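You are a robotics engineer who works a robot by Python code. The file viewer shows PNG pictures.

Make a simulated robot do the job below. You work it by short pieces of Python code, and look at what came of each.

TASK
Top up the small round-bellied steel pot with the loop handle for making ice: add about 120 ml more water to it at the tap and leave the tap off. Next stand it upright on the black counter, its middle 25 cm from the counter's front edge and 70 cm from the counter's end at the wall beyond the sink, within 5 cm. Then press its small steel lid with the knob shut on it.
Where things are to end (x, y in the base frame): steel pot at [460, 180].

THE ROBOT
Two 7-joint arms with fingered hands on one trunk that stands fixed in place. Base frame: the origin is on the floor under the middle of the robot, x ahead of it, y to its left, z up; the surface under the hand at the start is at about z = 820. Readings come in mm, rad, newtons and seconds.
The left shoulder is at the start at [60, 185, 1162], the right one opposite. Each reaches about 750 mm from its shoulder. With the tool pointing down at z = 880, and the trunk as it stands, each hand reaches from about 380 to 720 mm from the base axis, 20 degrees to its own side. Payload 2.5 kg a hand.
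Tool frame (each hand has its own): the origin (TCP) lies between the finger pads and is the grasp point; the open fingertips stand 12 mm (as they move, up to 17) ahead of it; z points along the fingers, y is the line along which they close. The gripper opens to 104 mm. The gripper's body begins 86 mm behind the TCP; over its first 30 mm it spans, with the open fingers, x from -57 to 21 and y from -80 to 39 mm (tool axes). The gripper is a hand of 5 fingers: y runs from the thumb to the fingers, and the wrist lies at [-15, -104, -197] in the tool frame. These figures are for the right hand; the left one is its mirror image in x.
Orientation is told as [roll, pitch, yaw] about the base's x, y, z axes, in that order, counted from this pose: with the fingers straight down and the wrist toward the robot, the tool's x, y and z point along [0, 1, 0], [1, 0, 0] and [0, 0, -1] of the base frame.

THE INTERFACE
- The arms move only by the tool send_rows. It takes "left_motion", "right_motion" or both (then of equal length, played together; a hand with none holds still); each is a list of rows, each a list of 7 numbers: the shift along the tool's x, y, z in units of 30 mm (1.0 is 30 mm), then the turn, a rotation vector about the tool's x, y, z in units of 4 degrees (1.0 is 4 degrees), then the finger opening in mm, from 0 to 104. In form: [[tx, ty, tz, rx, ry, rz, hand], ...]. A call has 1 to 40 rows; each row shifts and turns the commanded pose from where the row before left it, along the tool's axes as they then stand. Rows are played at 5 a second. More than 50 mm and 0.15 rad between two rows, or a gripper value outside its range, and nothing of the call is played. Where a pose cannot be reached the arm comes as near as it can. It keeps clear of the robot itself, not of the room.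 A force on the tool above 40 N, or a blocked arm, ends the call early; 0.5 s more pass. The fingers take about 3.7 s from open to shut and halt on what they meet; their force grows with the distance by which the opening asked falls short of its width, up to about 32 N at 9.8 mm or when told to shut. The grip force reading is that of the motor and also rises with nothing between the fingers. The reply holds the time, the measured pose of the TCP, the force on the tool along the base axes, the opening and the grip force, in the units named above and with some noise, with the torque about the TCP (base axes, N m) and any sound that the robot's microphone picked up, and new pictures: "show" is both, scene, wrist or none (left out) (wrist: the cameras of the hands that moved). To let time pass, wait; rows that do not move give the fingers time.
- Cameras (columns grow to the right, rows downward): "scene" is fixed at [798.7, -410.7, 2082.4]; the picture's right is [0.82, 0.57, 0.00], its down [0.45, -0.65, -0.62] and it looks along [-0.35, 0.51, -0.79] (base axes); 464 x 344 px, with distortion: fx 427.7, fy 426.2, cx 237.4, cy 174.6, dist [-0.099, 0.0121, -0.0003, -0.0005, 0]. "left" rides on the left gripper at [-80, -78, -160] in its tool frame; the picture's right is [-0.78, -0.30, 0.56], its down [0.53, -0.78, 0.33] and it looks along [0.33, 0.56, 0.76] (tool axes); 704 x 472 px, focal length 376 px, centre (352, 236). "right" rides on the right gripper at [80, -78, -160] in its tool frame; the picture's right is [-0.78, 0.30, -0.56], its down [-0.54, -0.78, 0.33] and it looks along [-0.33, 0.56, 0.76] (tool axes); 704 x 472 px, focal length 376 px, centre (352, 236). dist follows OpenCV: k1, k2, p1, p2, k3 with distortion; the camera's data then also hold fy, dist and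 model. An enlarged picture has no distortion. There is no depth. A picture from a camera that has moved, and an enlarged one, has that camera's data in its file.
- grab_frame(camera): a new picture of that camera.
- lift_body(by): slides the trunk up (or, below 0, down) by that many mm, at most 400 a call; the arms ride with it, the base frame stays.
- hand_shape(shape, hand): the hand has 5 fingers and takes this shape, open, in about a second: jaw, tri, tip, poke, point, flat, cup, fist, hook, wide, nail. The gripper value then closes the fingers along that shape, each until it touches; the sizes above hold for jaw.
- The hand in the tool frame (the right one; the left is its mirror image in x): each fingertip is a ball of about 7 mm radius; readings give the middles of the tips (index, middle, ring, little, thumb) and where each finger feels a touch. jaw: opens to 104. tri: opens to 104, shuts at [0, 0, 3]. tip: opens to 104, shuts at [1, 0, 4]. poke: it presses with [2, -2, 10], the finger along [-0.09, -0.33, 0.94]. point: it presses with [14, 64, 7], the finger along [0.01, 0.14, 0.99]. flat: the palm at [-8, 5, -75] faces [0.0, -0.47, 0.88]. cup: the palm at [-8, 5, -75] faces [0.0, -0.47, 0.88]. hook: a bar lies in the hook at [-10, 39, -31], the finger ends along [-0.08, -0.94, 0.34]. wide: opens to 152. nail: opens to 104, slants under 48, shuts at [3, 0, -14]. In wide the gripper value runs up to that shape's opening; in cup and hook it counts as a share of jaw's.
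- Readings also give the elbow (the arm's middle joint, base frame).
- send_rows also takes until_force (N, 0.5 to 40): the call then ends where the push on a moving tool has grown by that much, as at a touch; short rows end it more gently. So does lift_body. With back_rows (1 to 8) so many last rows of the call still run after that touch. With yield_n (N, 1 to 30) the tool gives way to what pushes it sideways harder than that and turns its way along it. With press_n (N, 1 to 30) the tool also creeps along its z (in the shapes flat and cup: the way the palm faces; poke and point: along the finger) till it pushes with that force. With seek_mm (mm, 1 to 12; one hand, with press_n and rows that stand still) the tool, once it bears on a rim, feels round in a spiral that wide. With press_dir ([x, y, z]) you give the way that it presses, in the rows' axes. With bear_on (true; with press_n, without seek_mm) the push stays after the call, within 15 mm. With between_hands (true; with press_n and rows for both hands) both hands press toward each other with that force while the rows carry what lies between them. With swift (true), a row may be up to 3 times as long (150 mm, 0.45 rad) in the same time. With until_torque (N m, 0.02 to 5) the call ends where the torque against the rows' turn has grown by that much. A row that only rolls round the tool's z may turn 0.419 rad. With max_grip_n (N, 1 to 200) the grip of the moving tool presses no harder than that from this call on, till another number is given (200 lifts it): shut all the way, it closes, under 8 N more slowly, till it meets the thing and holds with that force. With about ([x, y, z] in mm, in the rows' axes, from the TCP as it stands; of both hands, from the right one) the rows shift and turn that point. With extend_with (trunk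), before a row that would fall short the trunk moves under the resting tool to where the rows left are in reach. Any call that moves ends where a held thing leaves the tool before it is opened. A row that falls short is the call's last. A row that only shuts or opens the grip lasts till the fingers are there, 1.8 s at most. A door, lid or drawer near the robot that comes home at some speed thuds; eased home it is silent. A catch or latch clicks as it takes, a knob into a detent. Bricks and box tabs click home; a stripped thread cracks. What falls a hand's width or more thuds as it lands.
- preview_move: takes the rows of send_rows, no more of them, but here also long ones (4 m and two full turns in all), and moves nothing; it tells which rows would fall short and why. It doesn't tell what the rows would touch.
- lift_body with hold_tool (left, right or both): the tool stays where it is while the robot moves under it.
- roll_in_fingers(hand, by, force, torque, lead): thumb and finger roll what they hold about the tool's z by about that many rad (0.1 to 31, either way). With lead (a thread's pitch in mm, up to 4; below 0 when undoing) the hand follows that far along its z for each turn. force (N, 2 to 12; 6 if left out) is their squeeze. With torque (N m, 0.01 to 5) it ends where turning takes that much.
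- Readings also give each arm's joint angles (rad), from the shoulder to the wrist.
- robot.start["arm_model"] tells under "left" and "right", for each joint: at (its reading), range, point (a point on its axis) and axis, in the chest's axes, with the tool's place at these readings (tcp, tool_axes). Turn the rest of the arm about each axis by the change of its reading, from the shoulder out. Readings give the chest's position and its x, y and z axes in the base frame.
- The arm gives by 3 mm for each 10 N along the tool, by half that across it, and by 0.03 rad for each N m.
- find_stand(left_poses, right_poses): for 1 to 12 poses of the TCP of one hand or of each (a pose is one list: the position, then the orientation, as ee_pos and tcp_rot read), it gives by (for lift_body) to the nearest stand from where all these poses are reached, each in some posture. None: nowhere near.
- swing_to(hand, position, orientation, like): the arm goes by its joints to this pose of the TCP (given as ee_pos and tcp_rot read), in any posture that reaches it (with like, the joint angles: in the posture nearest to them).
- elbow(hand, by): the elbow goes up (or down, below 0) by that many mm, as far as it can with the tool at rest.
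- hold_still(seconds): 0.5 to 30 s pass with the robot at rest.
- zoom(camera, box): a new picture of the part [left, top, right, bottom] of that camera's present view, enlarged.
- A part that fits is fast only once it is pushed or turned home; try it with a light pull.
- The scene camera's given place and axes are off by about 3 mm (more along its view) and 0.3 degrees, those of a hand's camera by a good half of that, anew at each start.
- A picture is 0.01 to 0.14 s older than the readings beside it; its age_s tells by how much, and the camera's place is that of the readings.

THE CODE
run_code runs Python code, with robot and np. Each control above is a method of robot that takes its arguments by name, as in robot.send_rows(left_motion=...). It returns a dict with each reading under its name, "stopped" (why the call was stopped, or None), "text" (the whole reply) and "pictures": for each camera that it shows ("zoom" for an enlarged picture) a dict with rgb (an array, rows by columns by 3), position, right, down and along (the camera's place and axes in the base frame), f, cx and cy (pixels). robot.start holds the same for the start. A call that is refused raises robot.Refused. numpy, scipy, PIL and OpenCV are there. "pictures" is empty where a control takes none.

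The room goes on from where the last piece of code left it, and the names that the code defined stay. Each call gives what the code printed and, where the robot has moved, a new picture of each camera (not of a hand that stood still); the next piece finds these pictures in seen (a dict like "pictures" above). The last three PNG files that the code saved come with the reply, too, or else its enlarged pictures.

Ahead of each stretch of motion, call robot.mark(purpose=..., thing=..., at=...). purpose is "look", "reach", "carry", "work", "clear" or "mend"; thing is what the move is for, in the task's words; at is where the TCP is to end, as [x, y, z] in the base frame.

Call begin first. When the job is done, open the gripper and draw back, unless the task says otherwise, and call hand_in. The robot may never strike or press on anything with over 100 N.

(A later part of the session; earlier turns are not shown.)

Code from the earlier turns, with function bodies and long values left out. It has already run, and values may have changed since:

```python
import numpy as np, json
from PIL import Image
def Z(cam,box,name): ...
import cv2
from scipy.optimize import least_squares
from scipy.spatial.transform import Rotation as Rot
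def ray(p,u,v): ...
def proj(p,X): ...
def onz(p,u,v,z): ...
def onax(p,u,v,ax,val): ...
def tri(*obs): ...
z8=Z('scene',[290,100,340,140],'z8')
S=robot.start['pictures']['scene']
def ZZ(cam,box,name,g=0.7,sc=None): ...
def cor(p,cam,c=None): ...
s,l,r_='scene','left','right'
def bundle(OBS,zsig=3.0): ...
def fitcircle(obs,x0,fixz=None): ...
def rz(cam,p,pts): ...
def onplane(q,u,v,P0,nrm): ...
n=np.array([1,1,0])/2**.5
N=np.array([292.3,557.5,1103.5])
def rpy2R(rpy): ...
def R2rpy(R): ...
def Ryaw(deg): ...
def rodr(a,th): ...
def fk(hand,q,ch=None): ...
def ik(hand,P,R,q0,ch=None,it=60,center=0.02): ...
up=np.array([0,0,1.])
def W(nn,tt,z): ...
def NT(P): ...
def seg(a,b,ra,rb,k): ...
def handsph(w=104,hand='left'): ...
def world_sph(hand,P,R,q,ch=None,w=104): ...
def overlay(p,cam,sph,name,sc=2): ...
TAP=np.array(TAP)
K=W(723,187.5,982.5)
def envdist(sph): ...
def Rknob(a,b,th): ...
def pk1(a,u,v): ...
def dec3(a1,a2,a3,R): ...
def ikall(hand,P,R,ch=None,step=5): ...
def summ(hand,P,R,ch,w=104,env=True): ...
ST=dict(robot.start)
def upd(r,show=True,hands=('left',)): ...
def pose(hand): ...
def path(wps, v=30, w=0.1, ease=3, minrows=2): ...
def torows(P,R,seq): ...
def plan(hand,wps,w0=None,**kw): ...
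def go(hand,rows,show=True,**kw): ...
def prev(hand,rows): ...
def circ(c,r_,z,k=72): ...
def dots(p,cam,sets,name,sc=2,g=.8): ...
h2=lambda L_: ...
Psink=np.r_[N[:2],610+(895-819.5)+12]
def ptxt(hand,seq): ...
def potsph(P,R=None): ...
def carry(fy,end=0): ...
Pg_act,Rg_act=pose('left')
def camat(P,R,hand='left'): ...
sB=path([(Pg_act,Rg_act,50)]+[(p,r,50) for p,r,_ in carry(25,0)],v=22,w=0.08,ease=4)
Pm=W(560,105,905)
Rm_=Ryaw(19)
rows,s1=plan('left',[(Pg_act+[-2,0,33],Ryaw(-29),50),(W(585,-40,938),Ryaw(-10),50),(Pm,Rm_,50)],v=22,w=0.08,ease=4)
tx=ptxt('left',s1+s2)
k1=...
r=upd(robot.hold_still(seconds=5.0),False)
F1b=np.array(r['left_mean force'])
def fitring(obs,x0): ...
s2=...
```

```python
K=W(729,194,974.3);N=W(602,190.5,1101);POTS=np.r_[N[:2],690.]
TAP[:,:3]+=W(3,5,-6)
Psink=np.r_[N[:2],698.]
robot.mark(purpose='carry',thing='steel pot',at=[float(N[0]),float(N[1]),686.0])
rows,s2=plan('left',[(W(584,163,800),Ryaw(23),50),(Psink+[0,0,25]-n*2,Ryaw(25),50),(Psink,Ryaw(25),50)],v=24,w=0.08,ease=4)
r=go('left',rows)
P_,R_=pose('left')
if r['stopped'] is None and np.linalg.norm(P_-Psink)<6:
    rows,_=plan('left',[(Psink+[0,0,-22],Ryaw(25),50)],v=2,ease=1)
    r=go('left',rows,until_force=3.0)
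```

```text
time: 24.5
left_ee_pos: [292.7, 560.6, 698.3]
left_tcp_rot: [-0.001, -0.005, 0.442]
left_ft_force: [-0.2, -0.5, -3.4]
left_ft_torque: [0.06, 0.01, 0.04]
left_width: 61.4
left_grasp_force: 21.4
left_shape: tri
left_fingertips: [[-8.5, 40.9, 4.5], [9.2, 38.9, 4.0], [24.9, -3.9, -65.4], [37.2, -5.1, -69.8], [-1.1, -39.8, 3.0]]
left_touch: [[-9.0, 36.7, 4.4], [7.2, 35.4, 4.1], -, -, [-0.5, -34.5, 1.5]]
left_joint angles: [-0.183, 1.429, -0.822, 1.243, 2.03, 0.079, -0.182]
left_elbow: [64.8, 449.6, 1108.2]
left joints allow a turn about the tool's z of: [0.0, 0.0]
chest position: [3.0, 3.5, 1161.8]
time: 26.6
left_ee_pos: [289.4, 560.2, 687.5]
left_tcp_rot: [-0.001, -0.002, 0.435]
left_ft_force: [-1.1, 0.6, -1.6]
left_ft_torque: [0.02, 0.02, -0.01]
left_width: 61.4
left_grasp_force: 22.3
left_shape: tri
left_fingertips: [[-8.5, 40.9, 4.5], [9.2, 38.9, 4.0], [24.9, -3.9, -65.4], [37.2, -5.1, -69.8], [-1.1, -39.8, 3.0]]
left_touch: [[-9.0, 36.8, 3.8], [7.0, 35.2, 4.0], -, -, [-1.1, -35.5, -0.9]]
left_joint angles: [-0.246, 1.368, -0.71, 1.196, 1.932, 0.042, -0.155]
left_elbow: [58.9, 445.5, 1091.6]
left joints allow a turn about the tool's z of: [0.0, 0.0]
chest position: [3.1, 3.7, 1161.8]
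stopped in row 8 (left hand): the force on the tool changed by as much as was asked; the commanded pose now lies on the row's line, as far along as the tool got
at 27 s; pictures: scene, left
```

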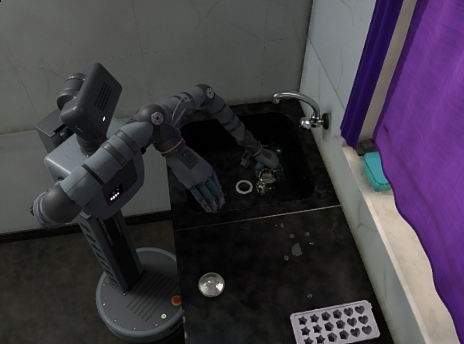

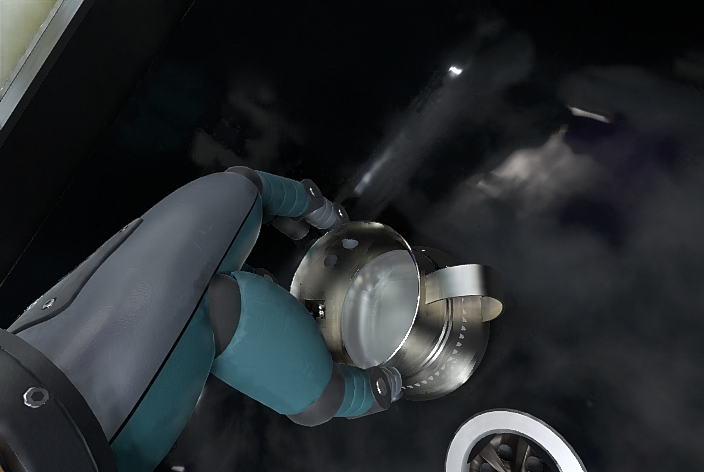

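```python
Pset,Rset=pose('left')
g2=ZZ('left',[275,205,515,410],'g2',g=0.9,sc=1)
def handsph(w=104,hand='left'):
    h=w/2+7;S_=[]
    S_+=seg([15,-104,-197],[15,-70,-152],40,35,3)
    for x0,x1,y1,z1 in ((0,-11,26,-72),(10,10,29,-74),(20,30,26,-76),(32,47,20,-84)):
        S_+=seg([x0,-50,-132],[x1,y1,z1],20,12,8)
    for (x1,y1,z1),(x2,z2) in zip(((-11,26,-72),(10,29,-74)),((-8.5,3.5),(9.3,3.5))):
        pip=[(x1+x2)/2,0.45*h+28,-36]
        S_+=seg([x1,y1,z1],pip,11,10,3)+seg(pip,[x2,h,z2],10,7.5,4)
    S_+=seg([30,26,-76],[28,15,-32],11,10,3)+seg([28,15,-32],[25,-8,-55],10,8,3)+seg([47,20,-84],[42,10,-45],11,10,3)
    S_+=seg([0,-38,-100],[0,-0.5*h-22,-48],20,12,4)+seg([0,-0.5*h-22,-48],[0,-h,3],11,8,4)
    S_+=[np.r_[-84,-84,-168,23]]+seg([-80,-85,-170],[-20,-85,-172],9,9,6)+seg([-85,-100,-190],[-20,-100,-190],7,7,6)
    S_=np.array(S_)
    if hand=='right': S_[:,0]*=-1
    return S_
Kg=W(727,194,974.3)
for a_ in (-25,-30,-35,-40):
  for b_ in (-10,0):
    out=[]
    for th in range(-100,31,10):
        R=Rknob(a_,b_,th);P=Kg-R[:,2]*3.5;e=envdist(world_sph('left',P,R,None,None,46))
        wr=P+R@np.array([15,-104,-197.])
        out.append(f"{th}:{e['stream']}/{e['tap']}/{np.linalg.norm(wr-[60,186,1161.5]):.0f}")
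    print(a_,b_,' '.join(out))
```

```text
-25 -10 -100:23/8/462 -90:26/8/475 -80:29/8/488 -70:31/8/500 -60:33/9/511 -50:35/9/521 -40:36/9/530 -30:38/9/537 -20:36/8/543 -10:28/8/546 0:27/8/548 10:24/8/548 20:4/7/546 30:-16/7/542
-25 0 -100:10/7/429 -90:14/7/441 -80:19/7/452 -70:22/7/464 -60:25/7/475 -50:28/7/486 -40:31/7/495 -30:33/7/503 -20:35/7/510 -10:35/7/515 0:34/8/518 10:30/8/520 20:19/8/520 30:3/9/518
-30 -10 -100:26/8/466 -90:29/8/480 -80:32/8/493 -70:35/9/505 -60:37/9/517 -50:39/9/528 -40:41/9/538 -30:43/9/546 -20:45/8/552 -10:34/8/557 0:28/8/559 10:28/8/560 20:13/8/558 30:-10/7/555
-30 0 -100:12/7/434 -90:18/6/446 -80:23/6/458 -70:27/6/471 -60:30/6/483 -50:33/6/494 -40:36/6/504 -30:39/6/513 -20:42/6/521 -10:44/7/527 0:44/7/531 10:39/7/534 20:29/8/534 30:12/8/533
-35 -10 -100:29/8/472 -90:33/8/486 -80:36/8/499 -70:39/8/512 -60:41/8/525 -50:44/8/536 -40:46/8/547 -30:49/9/555 -20:51/9/562 -10:42/8/567 0:31/8/571 10:26/8/572 20:23/8/571 30:-2/7/568
-35 0 -100:15/6/441 -90:21/6/453 -80:27/6/466 -70:32/6/479 -60:35/6/491 -50:39/6/503 -40:43/6/514 -30:46/6/524 -20:49/6/533 -10:51/6/540 0:48/7/545 10:43/7/548 20:40/7/549 30:21/8/548
-40 -10 -100:33/8/479 -90:37/8/493 -80:40/8/507 -70:43/8/521 -60:46/8/534 -50:49/8/546 -40:51/8/556 -30:54/8/566 -20:57/8/573 -10:51/8/579 0:37/8/583 10:27/8/585 20:24/8/584 30:4/7/582
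-40 0 -100:19/4/449 -90:26/6/462 -80:32/5/475 -70:37/5/488 -60:41/5/502 -50:45/5/514 -40:48/5/526 -30:52/5/536 -20:55/5/546 -10:58/5/553 0:55/6/559 10:46/6/563 20:39/7/565 30:31/7/564
at 27 s; pictures: g2.png
```

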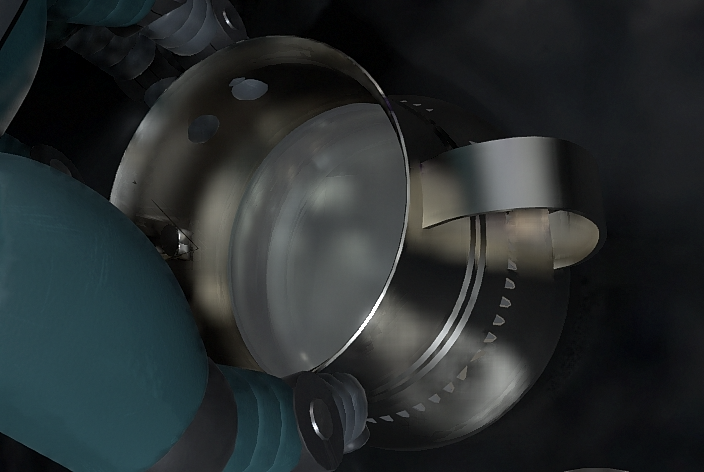

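```python
def kpose(th,a_=-28,b_=0,back=0):
    R=Rknob(a_,b_,th);return Kg-R[:,2]*3.5-n*back,R
def slerp(Ra,Rb,u): return Rot.from_rotvec(Rot.from_matrix(Rb@Ra.T).as_rotvec()*u).as_matrix()@Ra
for th0 in (-80,-75,-65):
    Pk,Rk=kpose(th0);Ppre=Pk-n*60
    wps=[(Pset+[0,0,30],Rset,95),(W(600,196,790),slerp(Rset,Rk,.25),92),(W(625,198,910),slerp(Rset,Rk,.72),86),(Ppre,Rk,80)]
    rows,s3=plan('left',wps,v=36,w=0.13,ease=3)
    s4=path([(Ppre,Rk,80),(Pk,Rk,80)],v=20,ease=1)
    s5=[(*kpose(th),40) for th in range(th0+10,1,10)]
    print(th0,len(s3),len(s4),ptxt('left',s3+s4+s5))
    if th0==-75:
        for p,r,wd in s3+s4: print(NT(p).round(),envdist(world_sph('left',p,r,None,None,wd)))
```

```text
-80 16 4 every row is in reach
-75 16 4 every row is in reach
[601. 191. 694.] {'counter': 54, 'wall': 133, 'tap': 187, 'knob': 171, 'stream': -6, 'view': 33}
[601. 191. 713.] {'counter': 54, 'wall': 133, 'tap': 171, 'knob': 161, 'stream': -6, 'view': 42}
[600. 192. 742.] {'counter': 56, 'wall': 135, 'tap': 152, 'knob': 141, 'stream': -5, 'view': 48}
[600. 194. 762.] {'counter': 58, 'wall': 137, 'tap': 144, 'knob': 124, 'stream': -7, 'view': 51}
[600. 195. 779.] {'counter': 60, 'wall': 139, 'tap': 135, 'knob': 113, 'stream': -11, 'view': 56}
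[601. 196. 800.] {'counter': 62, 'wall': 141, 'tap': 125, 'knob': 103, 'stream': -4, 'view': 63}
[603. 197. 822.] {'counter': 65, 'wall': 142, 'tap': 118, 'knob': 94, 'stream': -3, 'view': 73}
[607. 197. 843.] {'counter': 73, 'wall': 142, 'tap': 115, 'knob': 90, 'stream': -8, 'view': 84}
[612. 198. 864.] {'counter': 86, 'wall': 142, 'tap': 111, 'knob': 87, 'stream': -11, 'view': 95}
[617. 198. 885.] {'counter': 101, 'wall': 141, 'tap': 99, 'knob': 79, 'stream': -8, 'view': 106}
[624. 198. 905.] {'counter': 115, 'wall': 139, 'tap': 81, 'knob': 67, 'stream': -6, 'view': 116}
[631. 198. 926.] {'counter': 123, 'wall': 137, 'tap': 63, 'knob': 57, 'stream': -5, 'view': 127}
[642. 197. 945.] {'counter': 127, 'wall': 131, 'tap': 46, 'knob': 49, 'stream': -7, 'view': 138}
[654. 196. 962.] {'counter': 134, 'wall': 124, 'tap': 33, 'knob': 44, 'stream': -5, 'view': 149}
[661. 195. 972.] {'counter': 140, 'wall': 119, 'tap': 25, 'knob': 42, 'stream': -7, 'view': 156}
[664. 194. 976.] {'counter': 143, 'wall': 118, 'tap': 22, 'knob': 42, 'stream': -7, 'view': 158}
[675. 194. 976.] {'counter': 139, 'wall': 106, 'tap': 25, 'knob': 34, 'stream': -9, 'view': 163}
[694. 194. 976.] {'counter': 135, 'wall': 88, 'tap': 32, 'knob': 22, 'stream': -1, 'view': 173}
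[713. 194. 976.] {'counter': 134, 'wall': 69, 'tap': 26, 'knob': 15, 'stream': 14, 'view': 184}
[724. 194. 976.] {'counter': 134, 'wall': 58, 'tap': 22, 'knob': 13, 'stream': 23, 'view': 191}
-65 16 4 every row is in reach
at 27 s; pictures: scene
```

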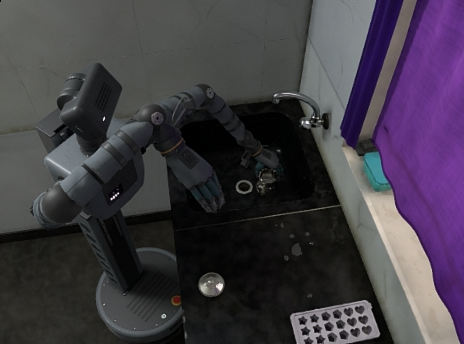

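```python
th0=-75
Pk,Rk=kpose(th0);Ppre=Pk-n*55-up*12
robot.mark(purpose='clear',thing='steel pot',at=[float(x) for x in Pset+[0,0,30]])
r=go('left',[[0,0,0.01,0,0,0,50],[0,0,0,0,0,0,95]],show=False);print(r['left_width'],r['stopped'],r.get('left_touch'))
robot.mark(purpose='reach',thing='tap',at=[float(x) for x in Pk])
wps=[(Pset+[0,0,30],Rset,95),(W(600,196,790),slerp(Rset,Rk,.25),92),(W(628,198,905),slerp(Rset,Rk,.72),86),(Ppre,Rk,78)]
rows,s3=plan('left',wps,v=36,w=0.13,ease=3)
tx=ptxt('left',s3);print(tx,min(envdist(world_sph('left',p,r,None,None,wd))['tap'] for p,r,wd in s3))
if tx.startswith('every') and ST['left_width']>88:
    r=go('left',rows)
    b1=ZZ('scene',[235,158,295,203],'b1',g=0.6)
    b2=ZZ('scene',[240,70,340,150],'b2')
```

```text
96.3 None [[-7.2, 39.7, -13.2], None, None, None, None]
every row is in reach 35
time: 32.6
left_ee_pos: [336.1, 610.3, 962.4]
left_tcp_rot: [1.076, -0.263, -0.786]
left_ft_force: [-0.9, -0.4, 0.3]
left_ft_torque: [0.05, -0.01, -0.02]
left_width: 77.5
left_grasp_force: 0.1
left_shape: tri
left_fingertips: [[-9.2, 46.0, 4.2], [9.0, 46.3, 3.9], [25.0, -7.4, -54.8], [36.3, -7.8, -61.8], [-0.3, -47.3, 2.2]]
left_joint angles: [-0.209, 1.986, -1.237, 1.457, 1.55, 1.232, -0.525]
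left_elbow: [86.0, 440.0, 1249.5]
left joints allow a turn about the tool's z of: [2.094, -2.094]
chest position: [3.1, 3.6, 1162.1]
at 33 s; pictures: scene, left, b1.png, b2.png
```

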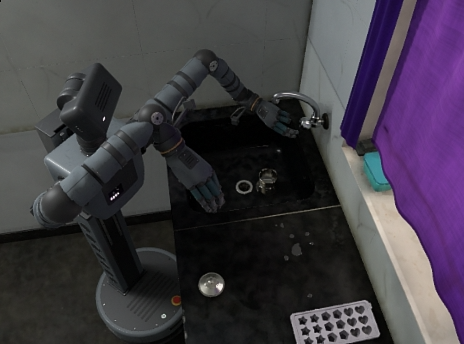

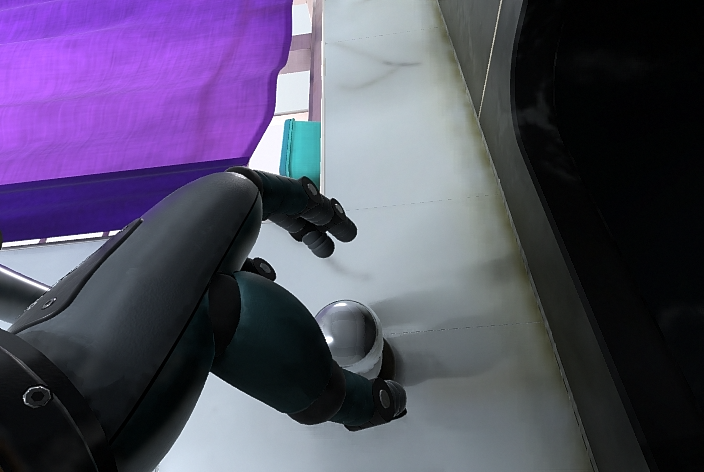

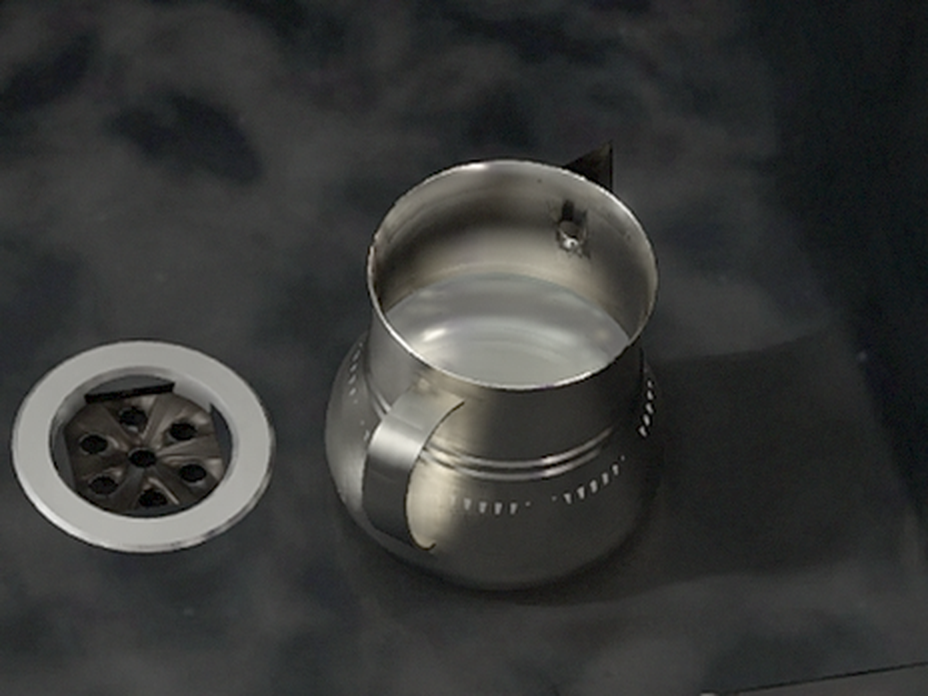

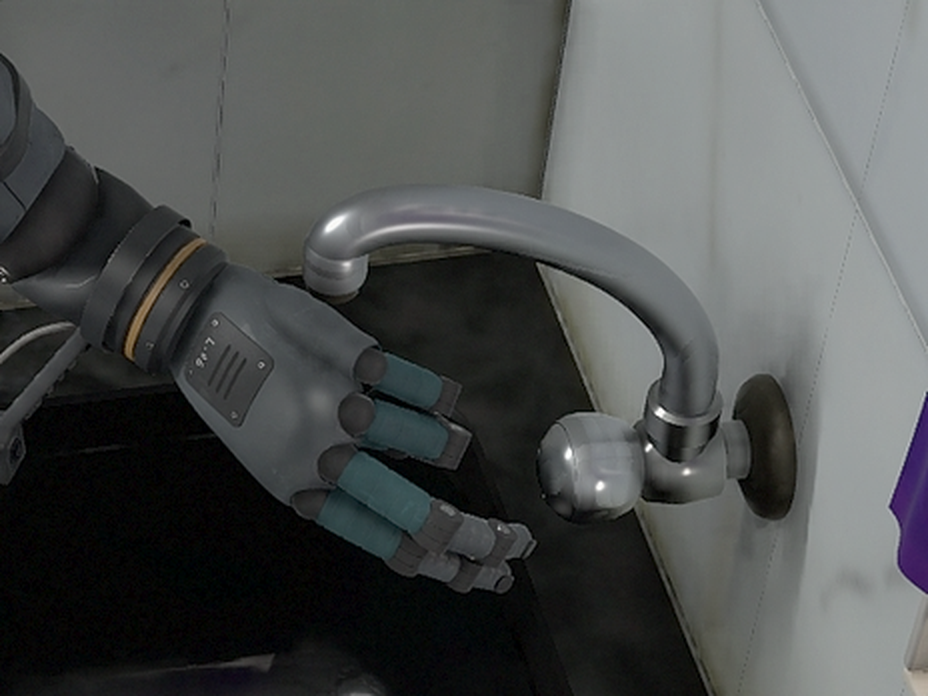

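```python
k2=ZZ('left',[290,285,430,395],'k2',g=0.8,sc=2)
zr=700.2
f_=fitcircle([(s,b1,h2([(366,272),(400,197),(505,158),(610,190),(659,272),(630,347),(520,389),(410,353)]))],[290,560,zr,39],fixz=zr);print(f_,NT(f_[0][:3]))
Cs=f_[0][:2]
dep=[0,3,8,15,28,37.5,41.2,48.5,51,58];rad=[38.6,37,35.8,35.5,35.7,36.5,37.1,38.9,40,43]
rin=lambda d:np.interp(d,dep,rad)
def vol(d,d0=48.5):
    x=np.linspace(d,d0,200);return float(np.mean(np.pi*rin(x)**2)*(d0-d)/1000)
print([(d,round(vol(d))) for d in (45,40,35,30,25,22,20,19,18,15)])
dots(b1,s,[(circ(Cs,39,zr),'red'),(circ(Cs,rin(48.5),zr-48.5),'yellow'),(circ(Cs,rin(19.5),zr-19.5),'cyan')],'o1',g=0.6)
```

```text
(array([293. , 559.4, 700.2,  39.2]), np.float64(0.17)) [602.738 188.373 700.2  ]
[(45, 16), (40, 38), (35, 59), (30, 80), (25, 100), (22, 112), (20, 120), (19, 124), (18, 128), (15, 140)]
at 33 s; pictures: k2.png, o1.png
```

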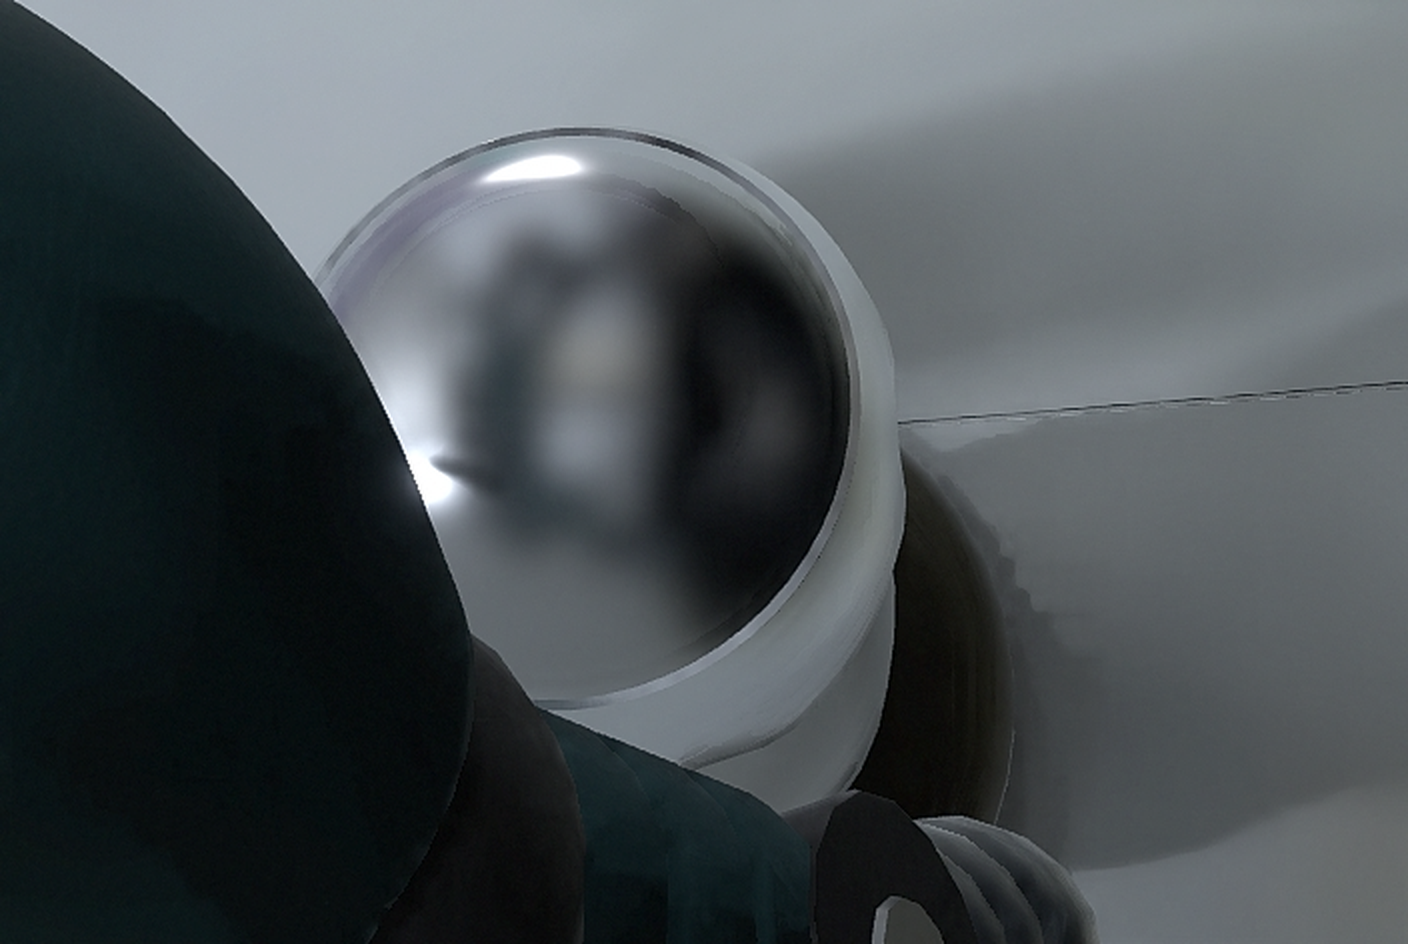

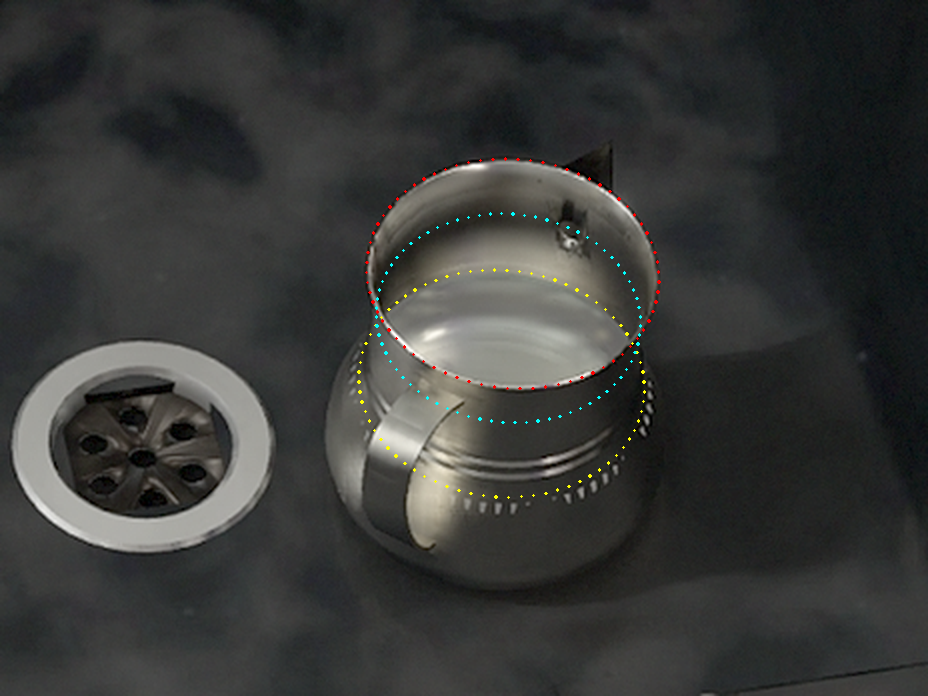

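```python
ok1=(l,k1,[(360,235),(320,217),(280,212),(230,217),(180,238),(145,272),(131,312),(140,350),(178,383)])
ok2=(l,k2,h2([(322,277),(380,203),(470,152),(580,131),(690,152),(780,215),(840,320),(855,420),(830,535),(770,615),(680,677),(560,705)]))
oks=(s,z8,h2([(228,320),(245,342),(258,390),(264,450),(260,495),(248,514)]))
print(fitring([ok1,ok2,oks],[708,187,982,19]),fitring([ok1,ok2],[708,187,982,19]),fitring([ok2,oks],[708,187,982,19]))
kf=fitring([ok1,ok2,oks],[708,187,982,19])[0]
def ring(nn,r_,k=48):
    a=np.linspace(0,2*np.pi,k,endpoint=False);return np.array([W(nn,kf[1]+r_*np.cos(x),kf[2]+r_*np.sin(x)) for x in a])
sets=[(ring(kf[0],kf[3]),'red'),(ring(kf[0]+14,23.5),'yellow'),(ring(kf[0]+32,20),'cyan')]
dots(k2,l,sets,'o1');dots(z8,s,sets,'o2');dots(k1,l,sets,'o3')
```

```text
(array([712.3, 192.6, 975.3,  20.8]), np.float64(1.09)) (array([709.4, 192.6, 974.8,  20.8]), np.float64(0.22)) (array([712. , 192.3, 976.1,  21.4]), np.float64(0.61))
at 33 s; pictures: o1.png, o2.png, o3.png
```

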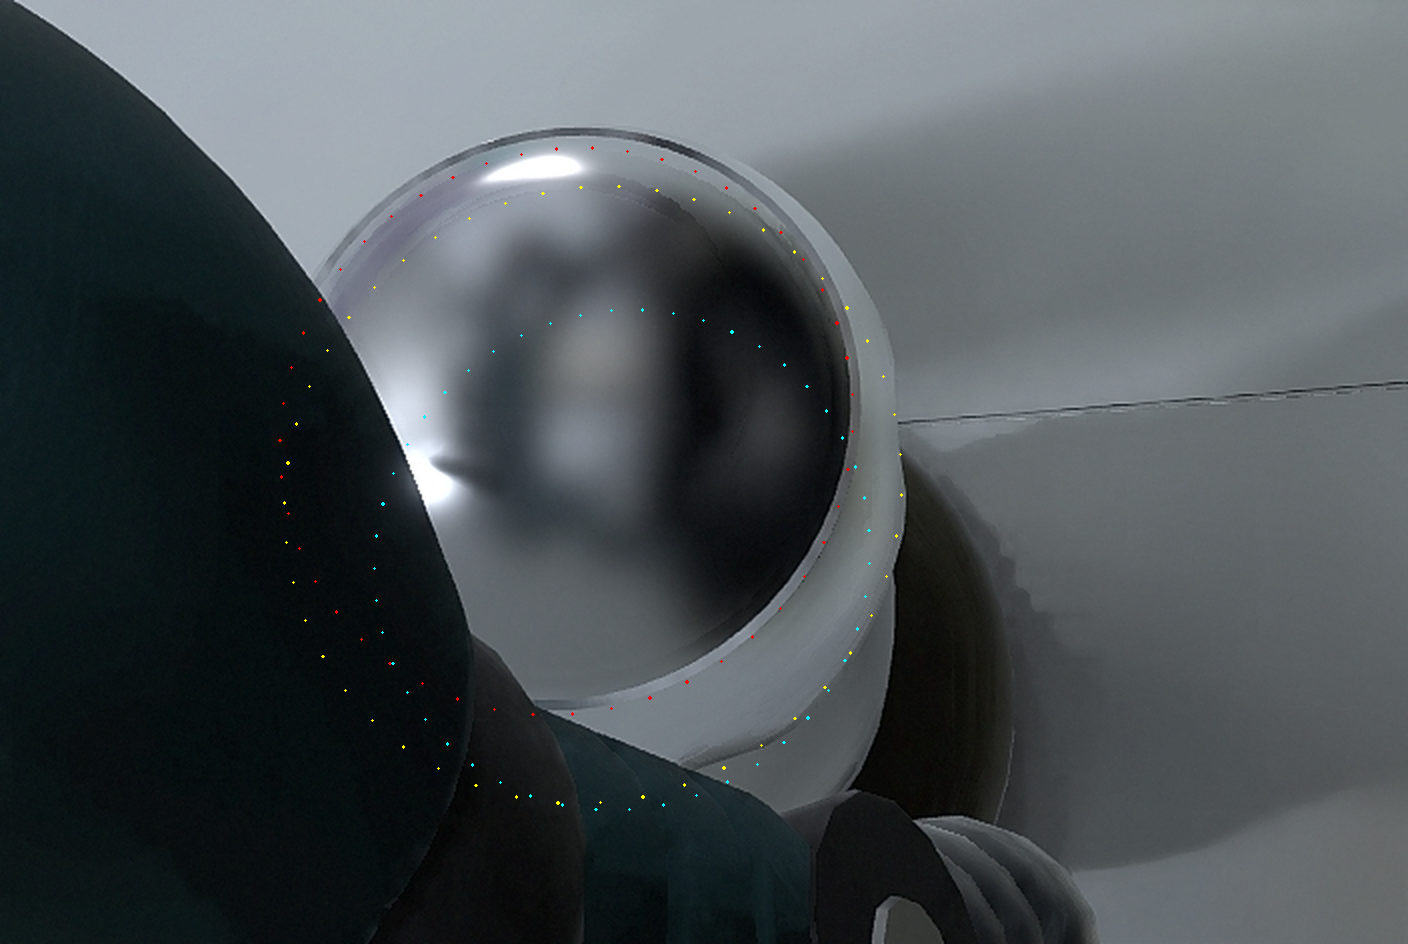

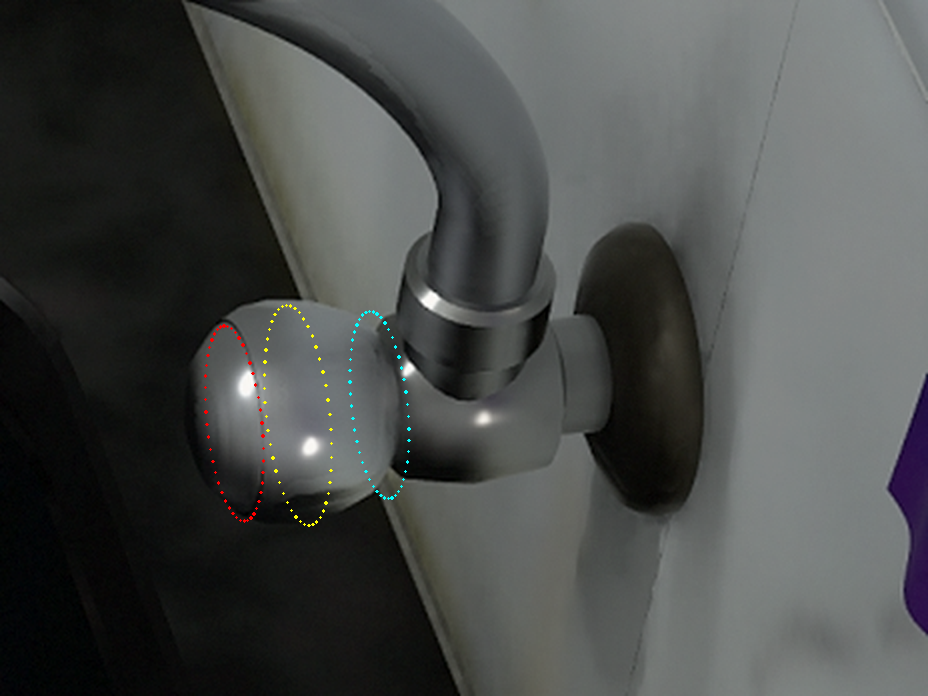

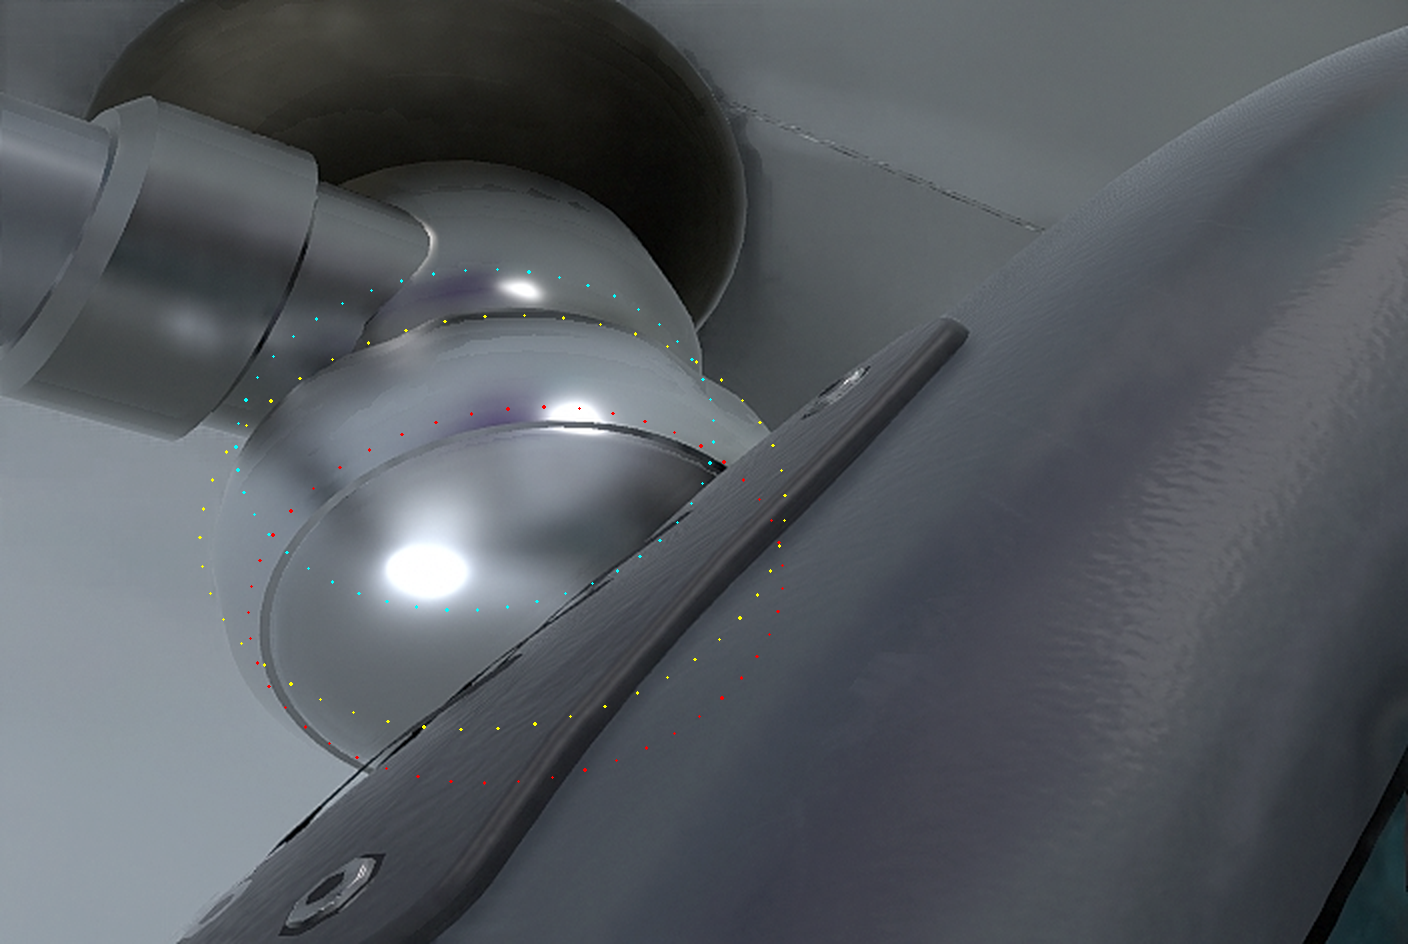

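```python
Kg=W(723.5,192.6,974.8);K=Kg.copy()
Pk,Rk=kpose(th0)
robot.mark(purpose='reach',thing='tap',at=[float(x) for x in Pk])
rows,s4=plan('left',[(Pk-n*20-up*2,Rk,74),(Pk,Rk,68)],w0=78,v=18,ease=2)
rows+=[[0,0,0,0,0,0,32]]
r=go('left',rows,max_grip_n=22)
r=upd(robot.hold_still(seconds=1.0),False);print(r['left_mean force'],r['left_ft_torque'],NT(np.array(r['left_ee_pos'])),NT(Pk))
b2=ZZ('scene',[240,70,340,150],'b2')
b3=ZZ('scene',[200,90,350,203],'b3',g=0.6)
```

```text
time: 35.5
left_ee_pos: [374.5, 645.4, 976.8]
left_tcp_rot: [1.083, -0.257, -0.781]
left_ft_force: [2.1, -0.6, -0.9]
left_ft_torque: [0.02, 0.03, 0.03]
left_width: 35.9
left_grasp_force: 19.5
left_shape: tri
left_fingertips: [[-8.1, 26.1, 3.5], [9.3, 24.2, 4.9], [25.3, -6.8, -61.5], [36.4, -8.1, -66.6], [0.1, -26.7, 1.8]]
left_touch: [[-8.4, 22.4, 2.9], [8.7, 20.5, 4.3], -, -, [0.4, -23.7, 2.4]]
left_joint angles: [-0.297, 1.92, -1.033, 1.208, 1.45, 1.121, -0.333]
left_elbow: [92.9, 446.8, 1232.8]
left joints allow a turn about the tool's z of: [2.269, -2.094]
chest position: [4.5, 3.0, 1161.8]
[2.82, -1.0, 0.18] [-0.03, -0.02, 0.03] [721.32  191.555 977.2  ] [720.41  193.025 976.387]
at 36 s; pictures: scene, left, b2.png, b3.png
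```

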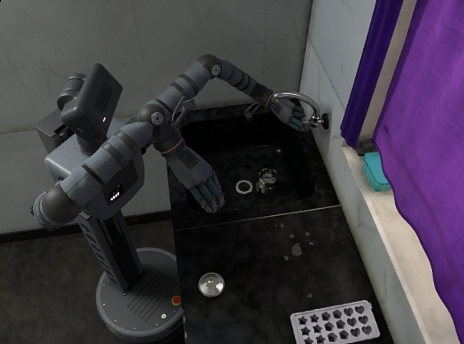

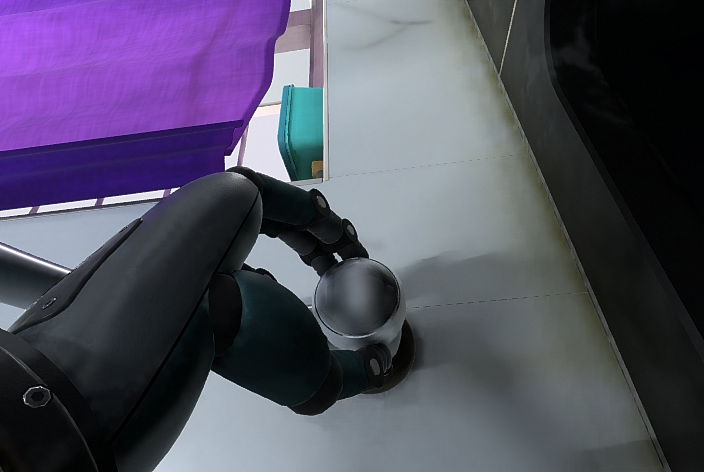

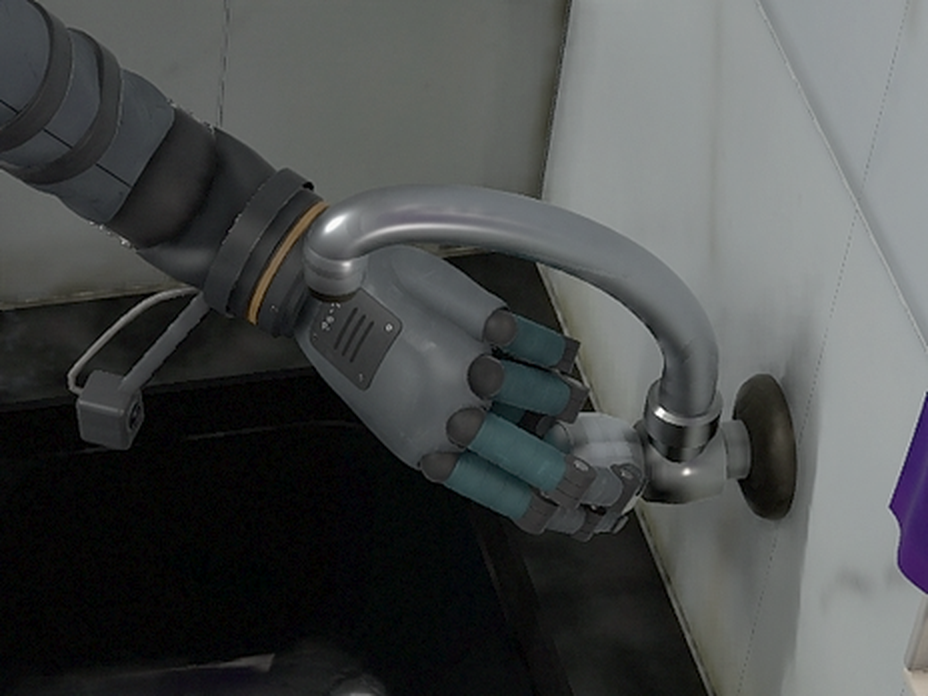

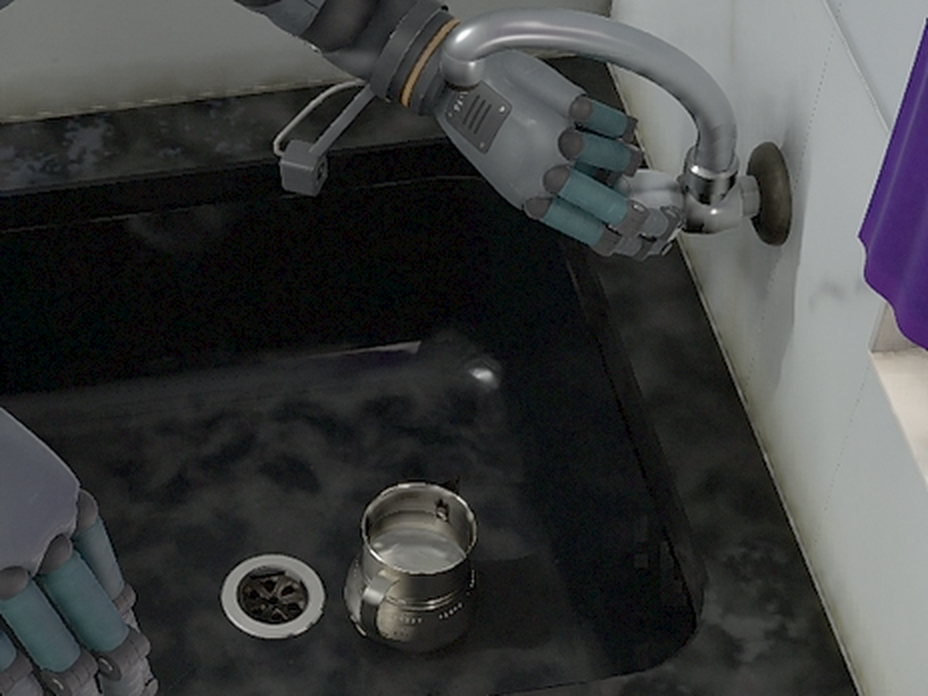

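```python
import time
BOX=[235,150,295,195]
def snap(): 
    r=robot.zoom(camera='scene',box=BOX);return r['pictures']['zoom'],r
t0=time.time();fr=[snap() for i in range(8)];print('wall per snap',(time.time()-t0)/8,[f[1].get('time') for f in fr],fr[0][1].keys(),fr[0][1]['text'])
pb=fr[0][0];qb=cor(pb,s);BASE=np.mean([f[0]['rgb'] for f in fr],0).astype(np.float32)
vd=Cs-S['position'][:2];az0=np.arctan2(vd[1],vd[0])
DS=np.arange(5,60,0.5);AZ=az0+np.radians(np.arange(18,52,1.5))
G=np.array([proj(qb,np.c_[Cs[0]+rin(d)*np.cos(AZ),Cs[1]+rin(d)*np.sin(AZ),np.full(len(AZ),zr-d)]) for d in DS]).astype(np.float32)-0.25
def prof(im): return cv2.remap(im.astype(np.float32),G[...,0],G[...,1],cv2.INTER_LINEAR).mean(1)
PB=prof(BASE)
for d,c in zip(DS[::3],PB[::3]): print(d,c.round(1),round(float(c[2]-c[0]),1))
print('noise',np.std([prof(f[0]['rgb'])-PB for f in fr]))
ZS=np.arange(770,860,2.);SL=proj(qb,np.c_[np.full(len(ZS),N[0]),np.full(len(ZS),N[1]),ZS]);print(SL[[0,-1]])
OFF=np.arange(-60,61)
SX=(SL[:,0][:,None]+OFF[None]).astype(np.float32);SY=(SL[:,1][:,None]+0*OFF[None]).astype(np.float32)
def stream(im):
    d=cv2.remap((im.astype(np.float32)-BASE).mean(2),SX,SY,cv2.INTER_LINEAR).mean(0);d=d-np.median(d);return round(float(d.max()),1),int(OFF[d.argmax()]),round(float(d[max(0,d.argmax()-12):d.argmax()+13].sum()),1)
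print([stream(f[0]['rgb']) for f in fr])
Image.fromarray(BASE.astype(np.uint8)).resize((928,696),Image.LANCZOS).save('o1.png')
r=upd(robot.hold_still(seconds=0.5),False);print(r['time'])
```

```text
wall per snap 0.3417145907878876 [None, None, None, None, None, None, None, None] dict_keys(['stopped', 'text', '7.69 times; it has an f, cx and cy of its own', 'pictures']) 7.69 times; it has an f, cx and cy of its own
5.0 [76.  72.6 63. ] -13.0
6.5 [61.3 58.5 50.3] -11.1
8.0 [51.4 48.9 41.9] -9.4
9.5 [51.  48.7 42.3] -8.8
11.0 [41.9 39.8 34.1] -7.8
12.5 [31.9 30.1 25.4] -6.5
14.0 [25.5 24.1 20.1] -5.4
15.5 [21.5 20.2 16.8] -4.7
17.0 [16.7 15.7 12.8] -3.9
18.5 [13.6 12.7 10.2] -3.4
20.0 [12.  11.3  9. ] -3.1
21.5 [11.5 10.7  8.5] -3.1
23.0 [12.9 11.9  9.5] -3.4
24.5 [16.  14.7 12. ] -4.0
26.0 [20.3 18.8 15.7] -4.7
27.5 [26.  24.1 20.4] -5.6
29.0 [31.2 29.  24.7] -6.5
30.5 [36.4 33.9 28.9] -7.5
32.0 [41.5 38.6 32.8] -8.7
33.5 [47.  43.6 36.9] -10.0
35.0 [52.5 48.7 41.1] -11.4
36.5 [57.3 53.1 44.7] -12.7
38.0 [60.6 56.1 46.9] -13.7
39.5 [63.7 58.9 49.2] -14.6
41.0 [67.6 62.6 52.1] -15.5
42.5 [73.3 68.  56.9] -16.4
44.0 [74.9 69.6 58.1] -16.8
45.5 [70.9 65.6 54.2] -16.7
47.0 [66.2 61.4 50.7] -15.5
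48.5 [65.1 61.7 52.4] -12.7
50.0 [65.8 63.4 55.2] -10.6
51.5 [67.9 66.5 59.5] -8.4
53.0 [70.2 69.6 63.7] -6.4
54.5 [70.9 70.7 65.8] -5.1
56.0 [69.8 69.5 65.4] -4.4
57.5 [68.5 68.  64.5] -4.0
59.0 [69.3 68.7 65.6] -3.7
noise 0.12658161
[[262.506 111.795]
 [273.837  -1.23 ]]
[(0.2, 17, 0.4), (0.2, 2, 0.3), (0.2, 60, 0.4), (0.2, -5, 0.3), (0.2, -60, 0.1), (0.2, 44, 0.1), (0.2, -49, 0.8), (0.2, 57, 0.2)]
37.0
at 37 s; pictures: scene, o1.png
```

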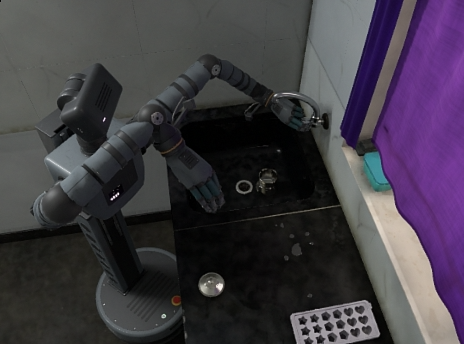

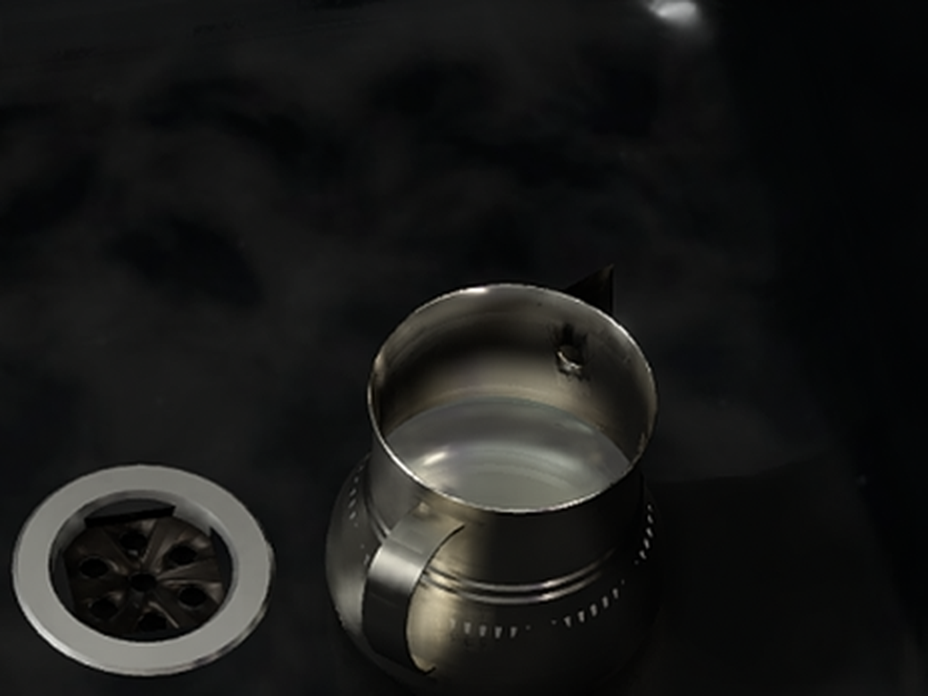

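```python
RAT=PB[:,2]/PB[:,0];RAT[DS>46]=0.765
def level(im):
    p=prof(im);e=p[:,2]-p[:,0]*RAT
    wet=np.clip((e-3.8)/3,-1,1);m=DS<=55
    sc=[wet[m][i:].sum()-wet[m][:i].sum() for i in range(m.sum())];i=int(np.argmax(sc))
    if i>0 and e[i]!=e[i-1]: return float(DS[i-1]+0.5*np.clip((3.8-e[i-1])/(e[i]-e[i-1]),0,1))
    return float(DS[i])
D0=level(BASE);print('D0',D0)
TH=[th0];LOG=[];FR=[]
def turn(d,per=6,**kw):
    k=max(1,int(np.ceil(abs(d)/per)));sq=[(*kpose(TH[0]+d*(i+1)/k),32) for i in range(k)]
    rows=torows(*kpose(TH[0]),sq);TH[0]+=d
    return go('left',rows,show=False,**kw)
def ang(r): return float(np.degrees(Rot.from_matrix(rpy2R(r['left_tcp_rot'])@Rk.T).as_rotvec()@-n))
def obs(r):
    p,_=snap();im=p['rgb'];d=level(im);V=vol(d-(D0-48.5)*np.clip((d-30)/19,0,1));st=stream(im)
    snd=[x for x in r['text'].split('\n') if 'sound' in x or 'hear' in x]
    LOG.append((r['time'],TH[0]-th0,V,st[0]));FR.append(im)
    print(r['time'],'cmd',TH[0]-th0,'ang',round(ang(r),1),'tq',round(float(np.array(r['left_ft_torque'])@n),2),r['left_ft_force'],'st',st,'d',round(d,1),'V',round(V),r['stopped'],snd)
    return V,st
def rate(win=3.0):
    A=np.array([x for x in LOG if x[1]==LOG[-1][1] and x[0]>=LOG[-1][0]-win])
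    return np.polyfit(A[:,0],A[:,2],1)[0] if len(A)>1 else 0
def shut():
    r=turn(th0-TH[0]-1,per=8);obs(r);return r
robot.mark(purpose='work',thing='tap',at=[float(x) for x in Pk])
flow=False
while TH[0]-th0<48:
    r=turn(6,until_torque=0.7);V,st=obs(r)
    if st[0]>6 or V>6: flow=True;break
    if r['stopped'] or np.linalg.norm(r['left_ft_force'])>18: break
if flow:
    t1_=r['time']
    while True:
        r=upd(robot.hold_still(seconds=0.5),False);V,st=obs(r);q_=rate()
        if V+q_*0.9>=120 or (st[0]>6 and abs(st[1])>45): shut();print('shut');break
        if r['time']-t1_>2.0 and V+q_*6<100 and q_<9: print('slow',q_);break
Image.fromarray(FR[-1]).resize((928,696),Image.LANCZOS).save('o1.png')
```

```text
D0 49.31226044893265
37.6 cmd 6 ang 5.4 tq 0.1 [2.7, -0.6, 0.3] st (0.2, 37, 0.2) d 49.5 V -1 None []
38.3 cmd 12 ang 11.3 tq 0.25 [1.1, 0.2, 1.3] st (0.2, 56, 0.4) d 49.3 V 0 None []
39.0 cmd 18 ang 17.1 tq 0.25 [-0.9, 1.7, 2.6] st (63.5, -2, 211.1) d 49.3 V 0 None []
39.6 cmd 18 ang 17.1 tq 0.28 [-0.6, 1.1, 3.8] st (66.0, -1, 268.8) d 48.4 V 4 None []
40.3 cmd 18 ang 17.1 tq 0.3 [-0.1, 1.4, 3.1] st (67.0, -2, 296.8) d 48.3 V 5 None []
41.0 cmd 18 ang 17.0 tq 0.33 [-1.8, 1.3, 4.2] st (22.7, -1, 88.6) d 48.1 V 5 None []
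41.7 cmd 18 ang 17.0 tq 0.33 [-1.5, 2.7, 3.7] st (23.2, -1, 99.8) d 48.0 V 6 None []
slow 1.937273901002462
at 42 s; pictures: scene, left, o1.png
```

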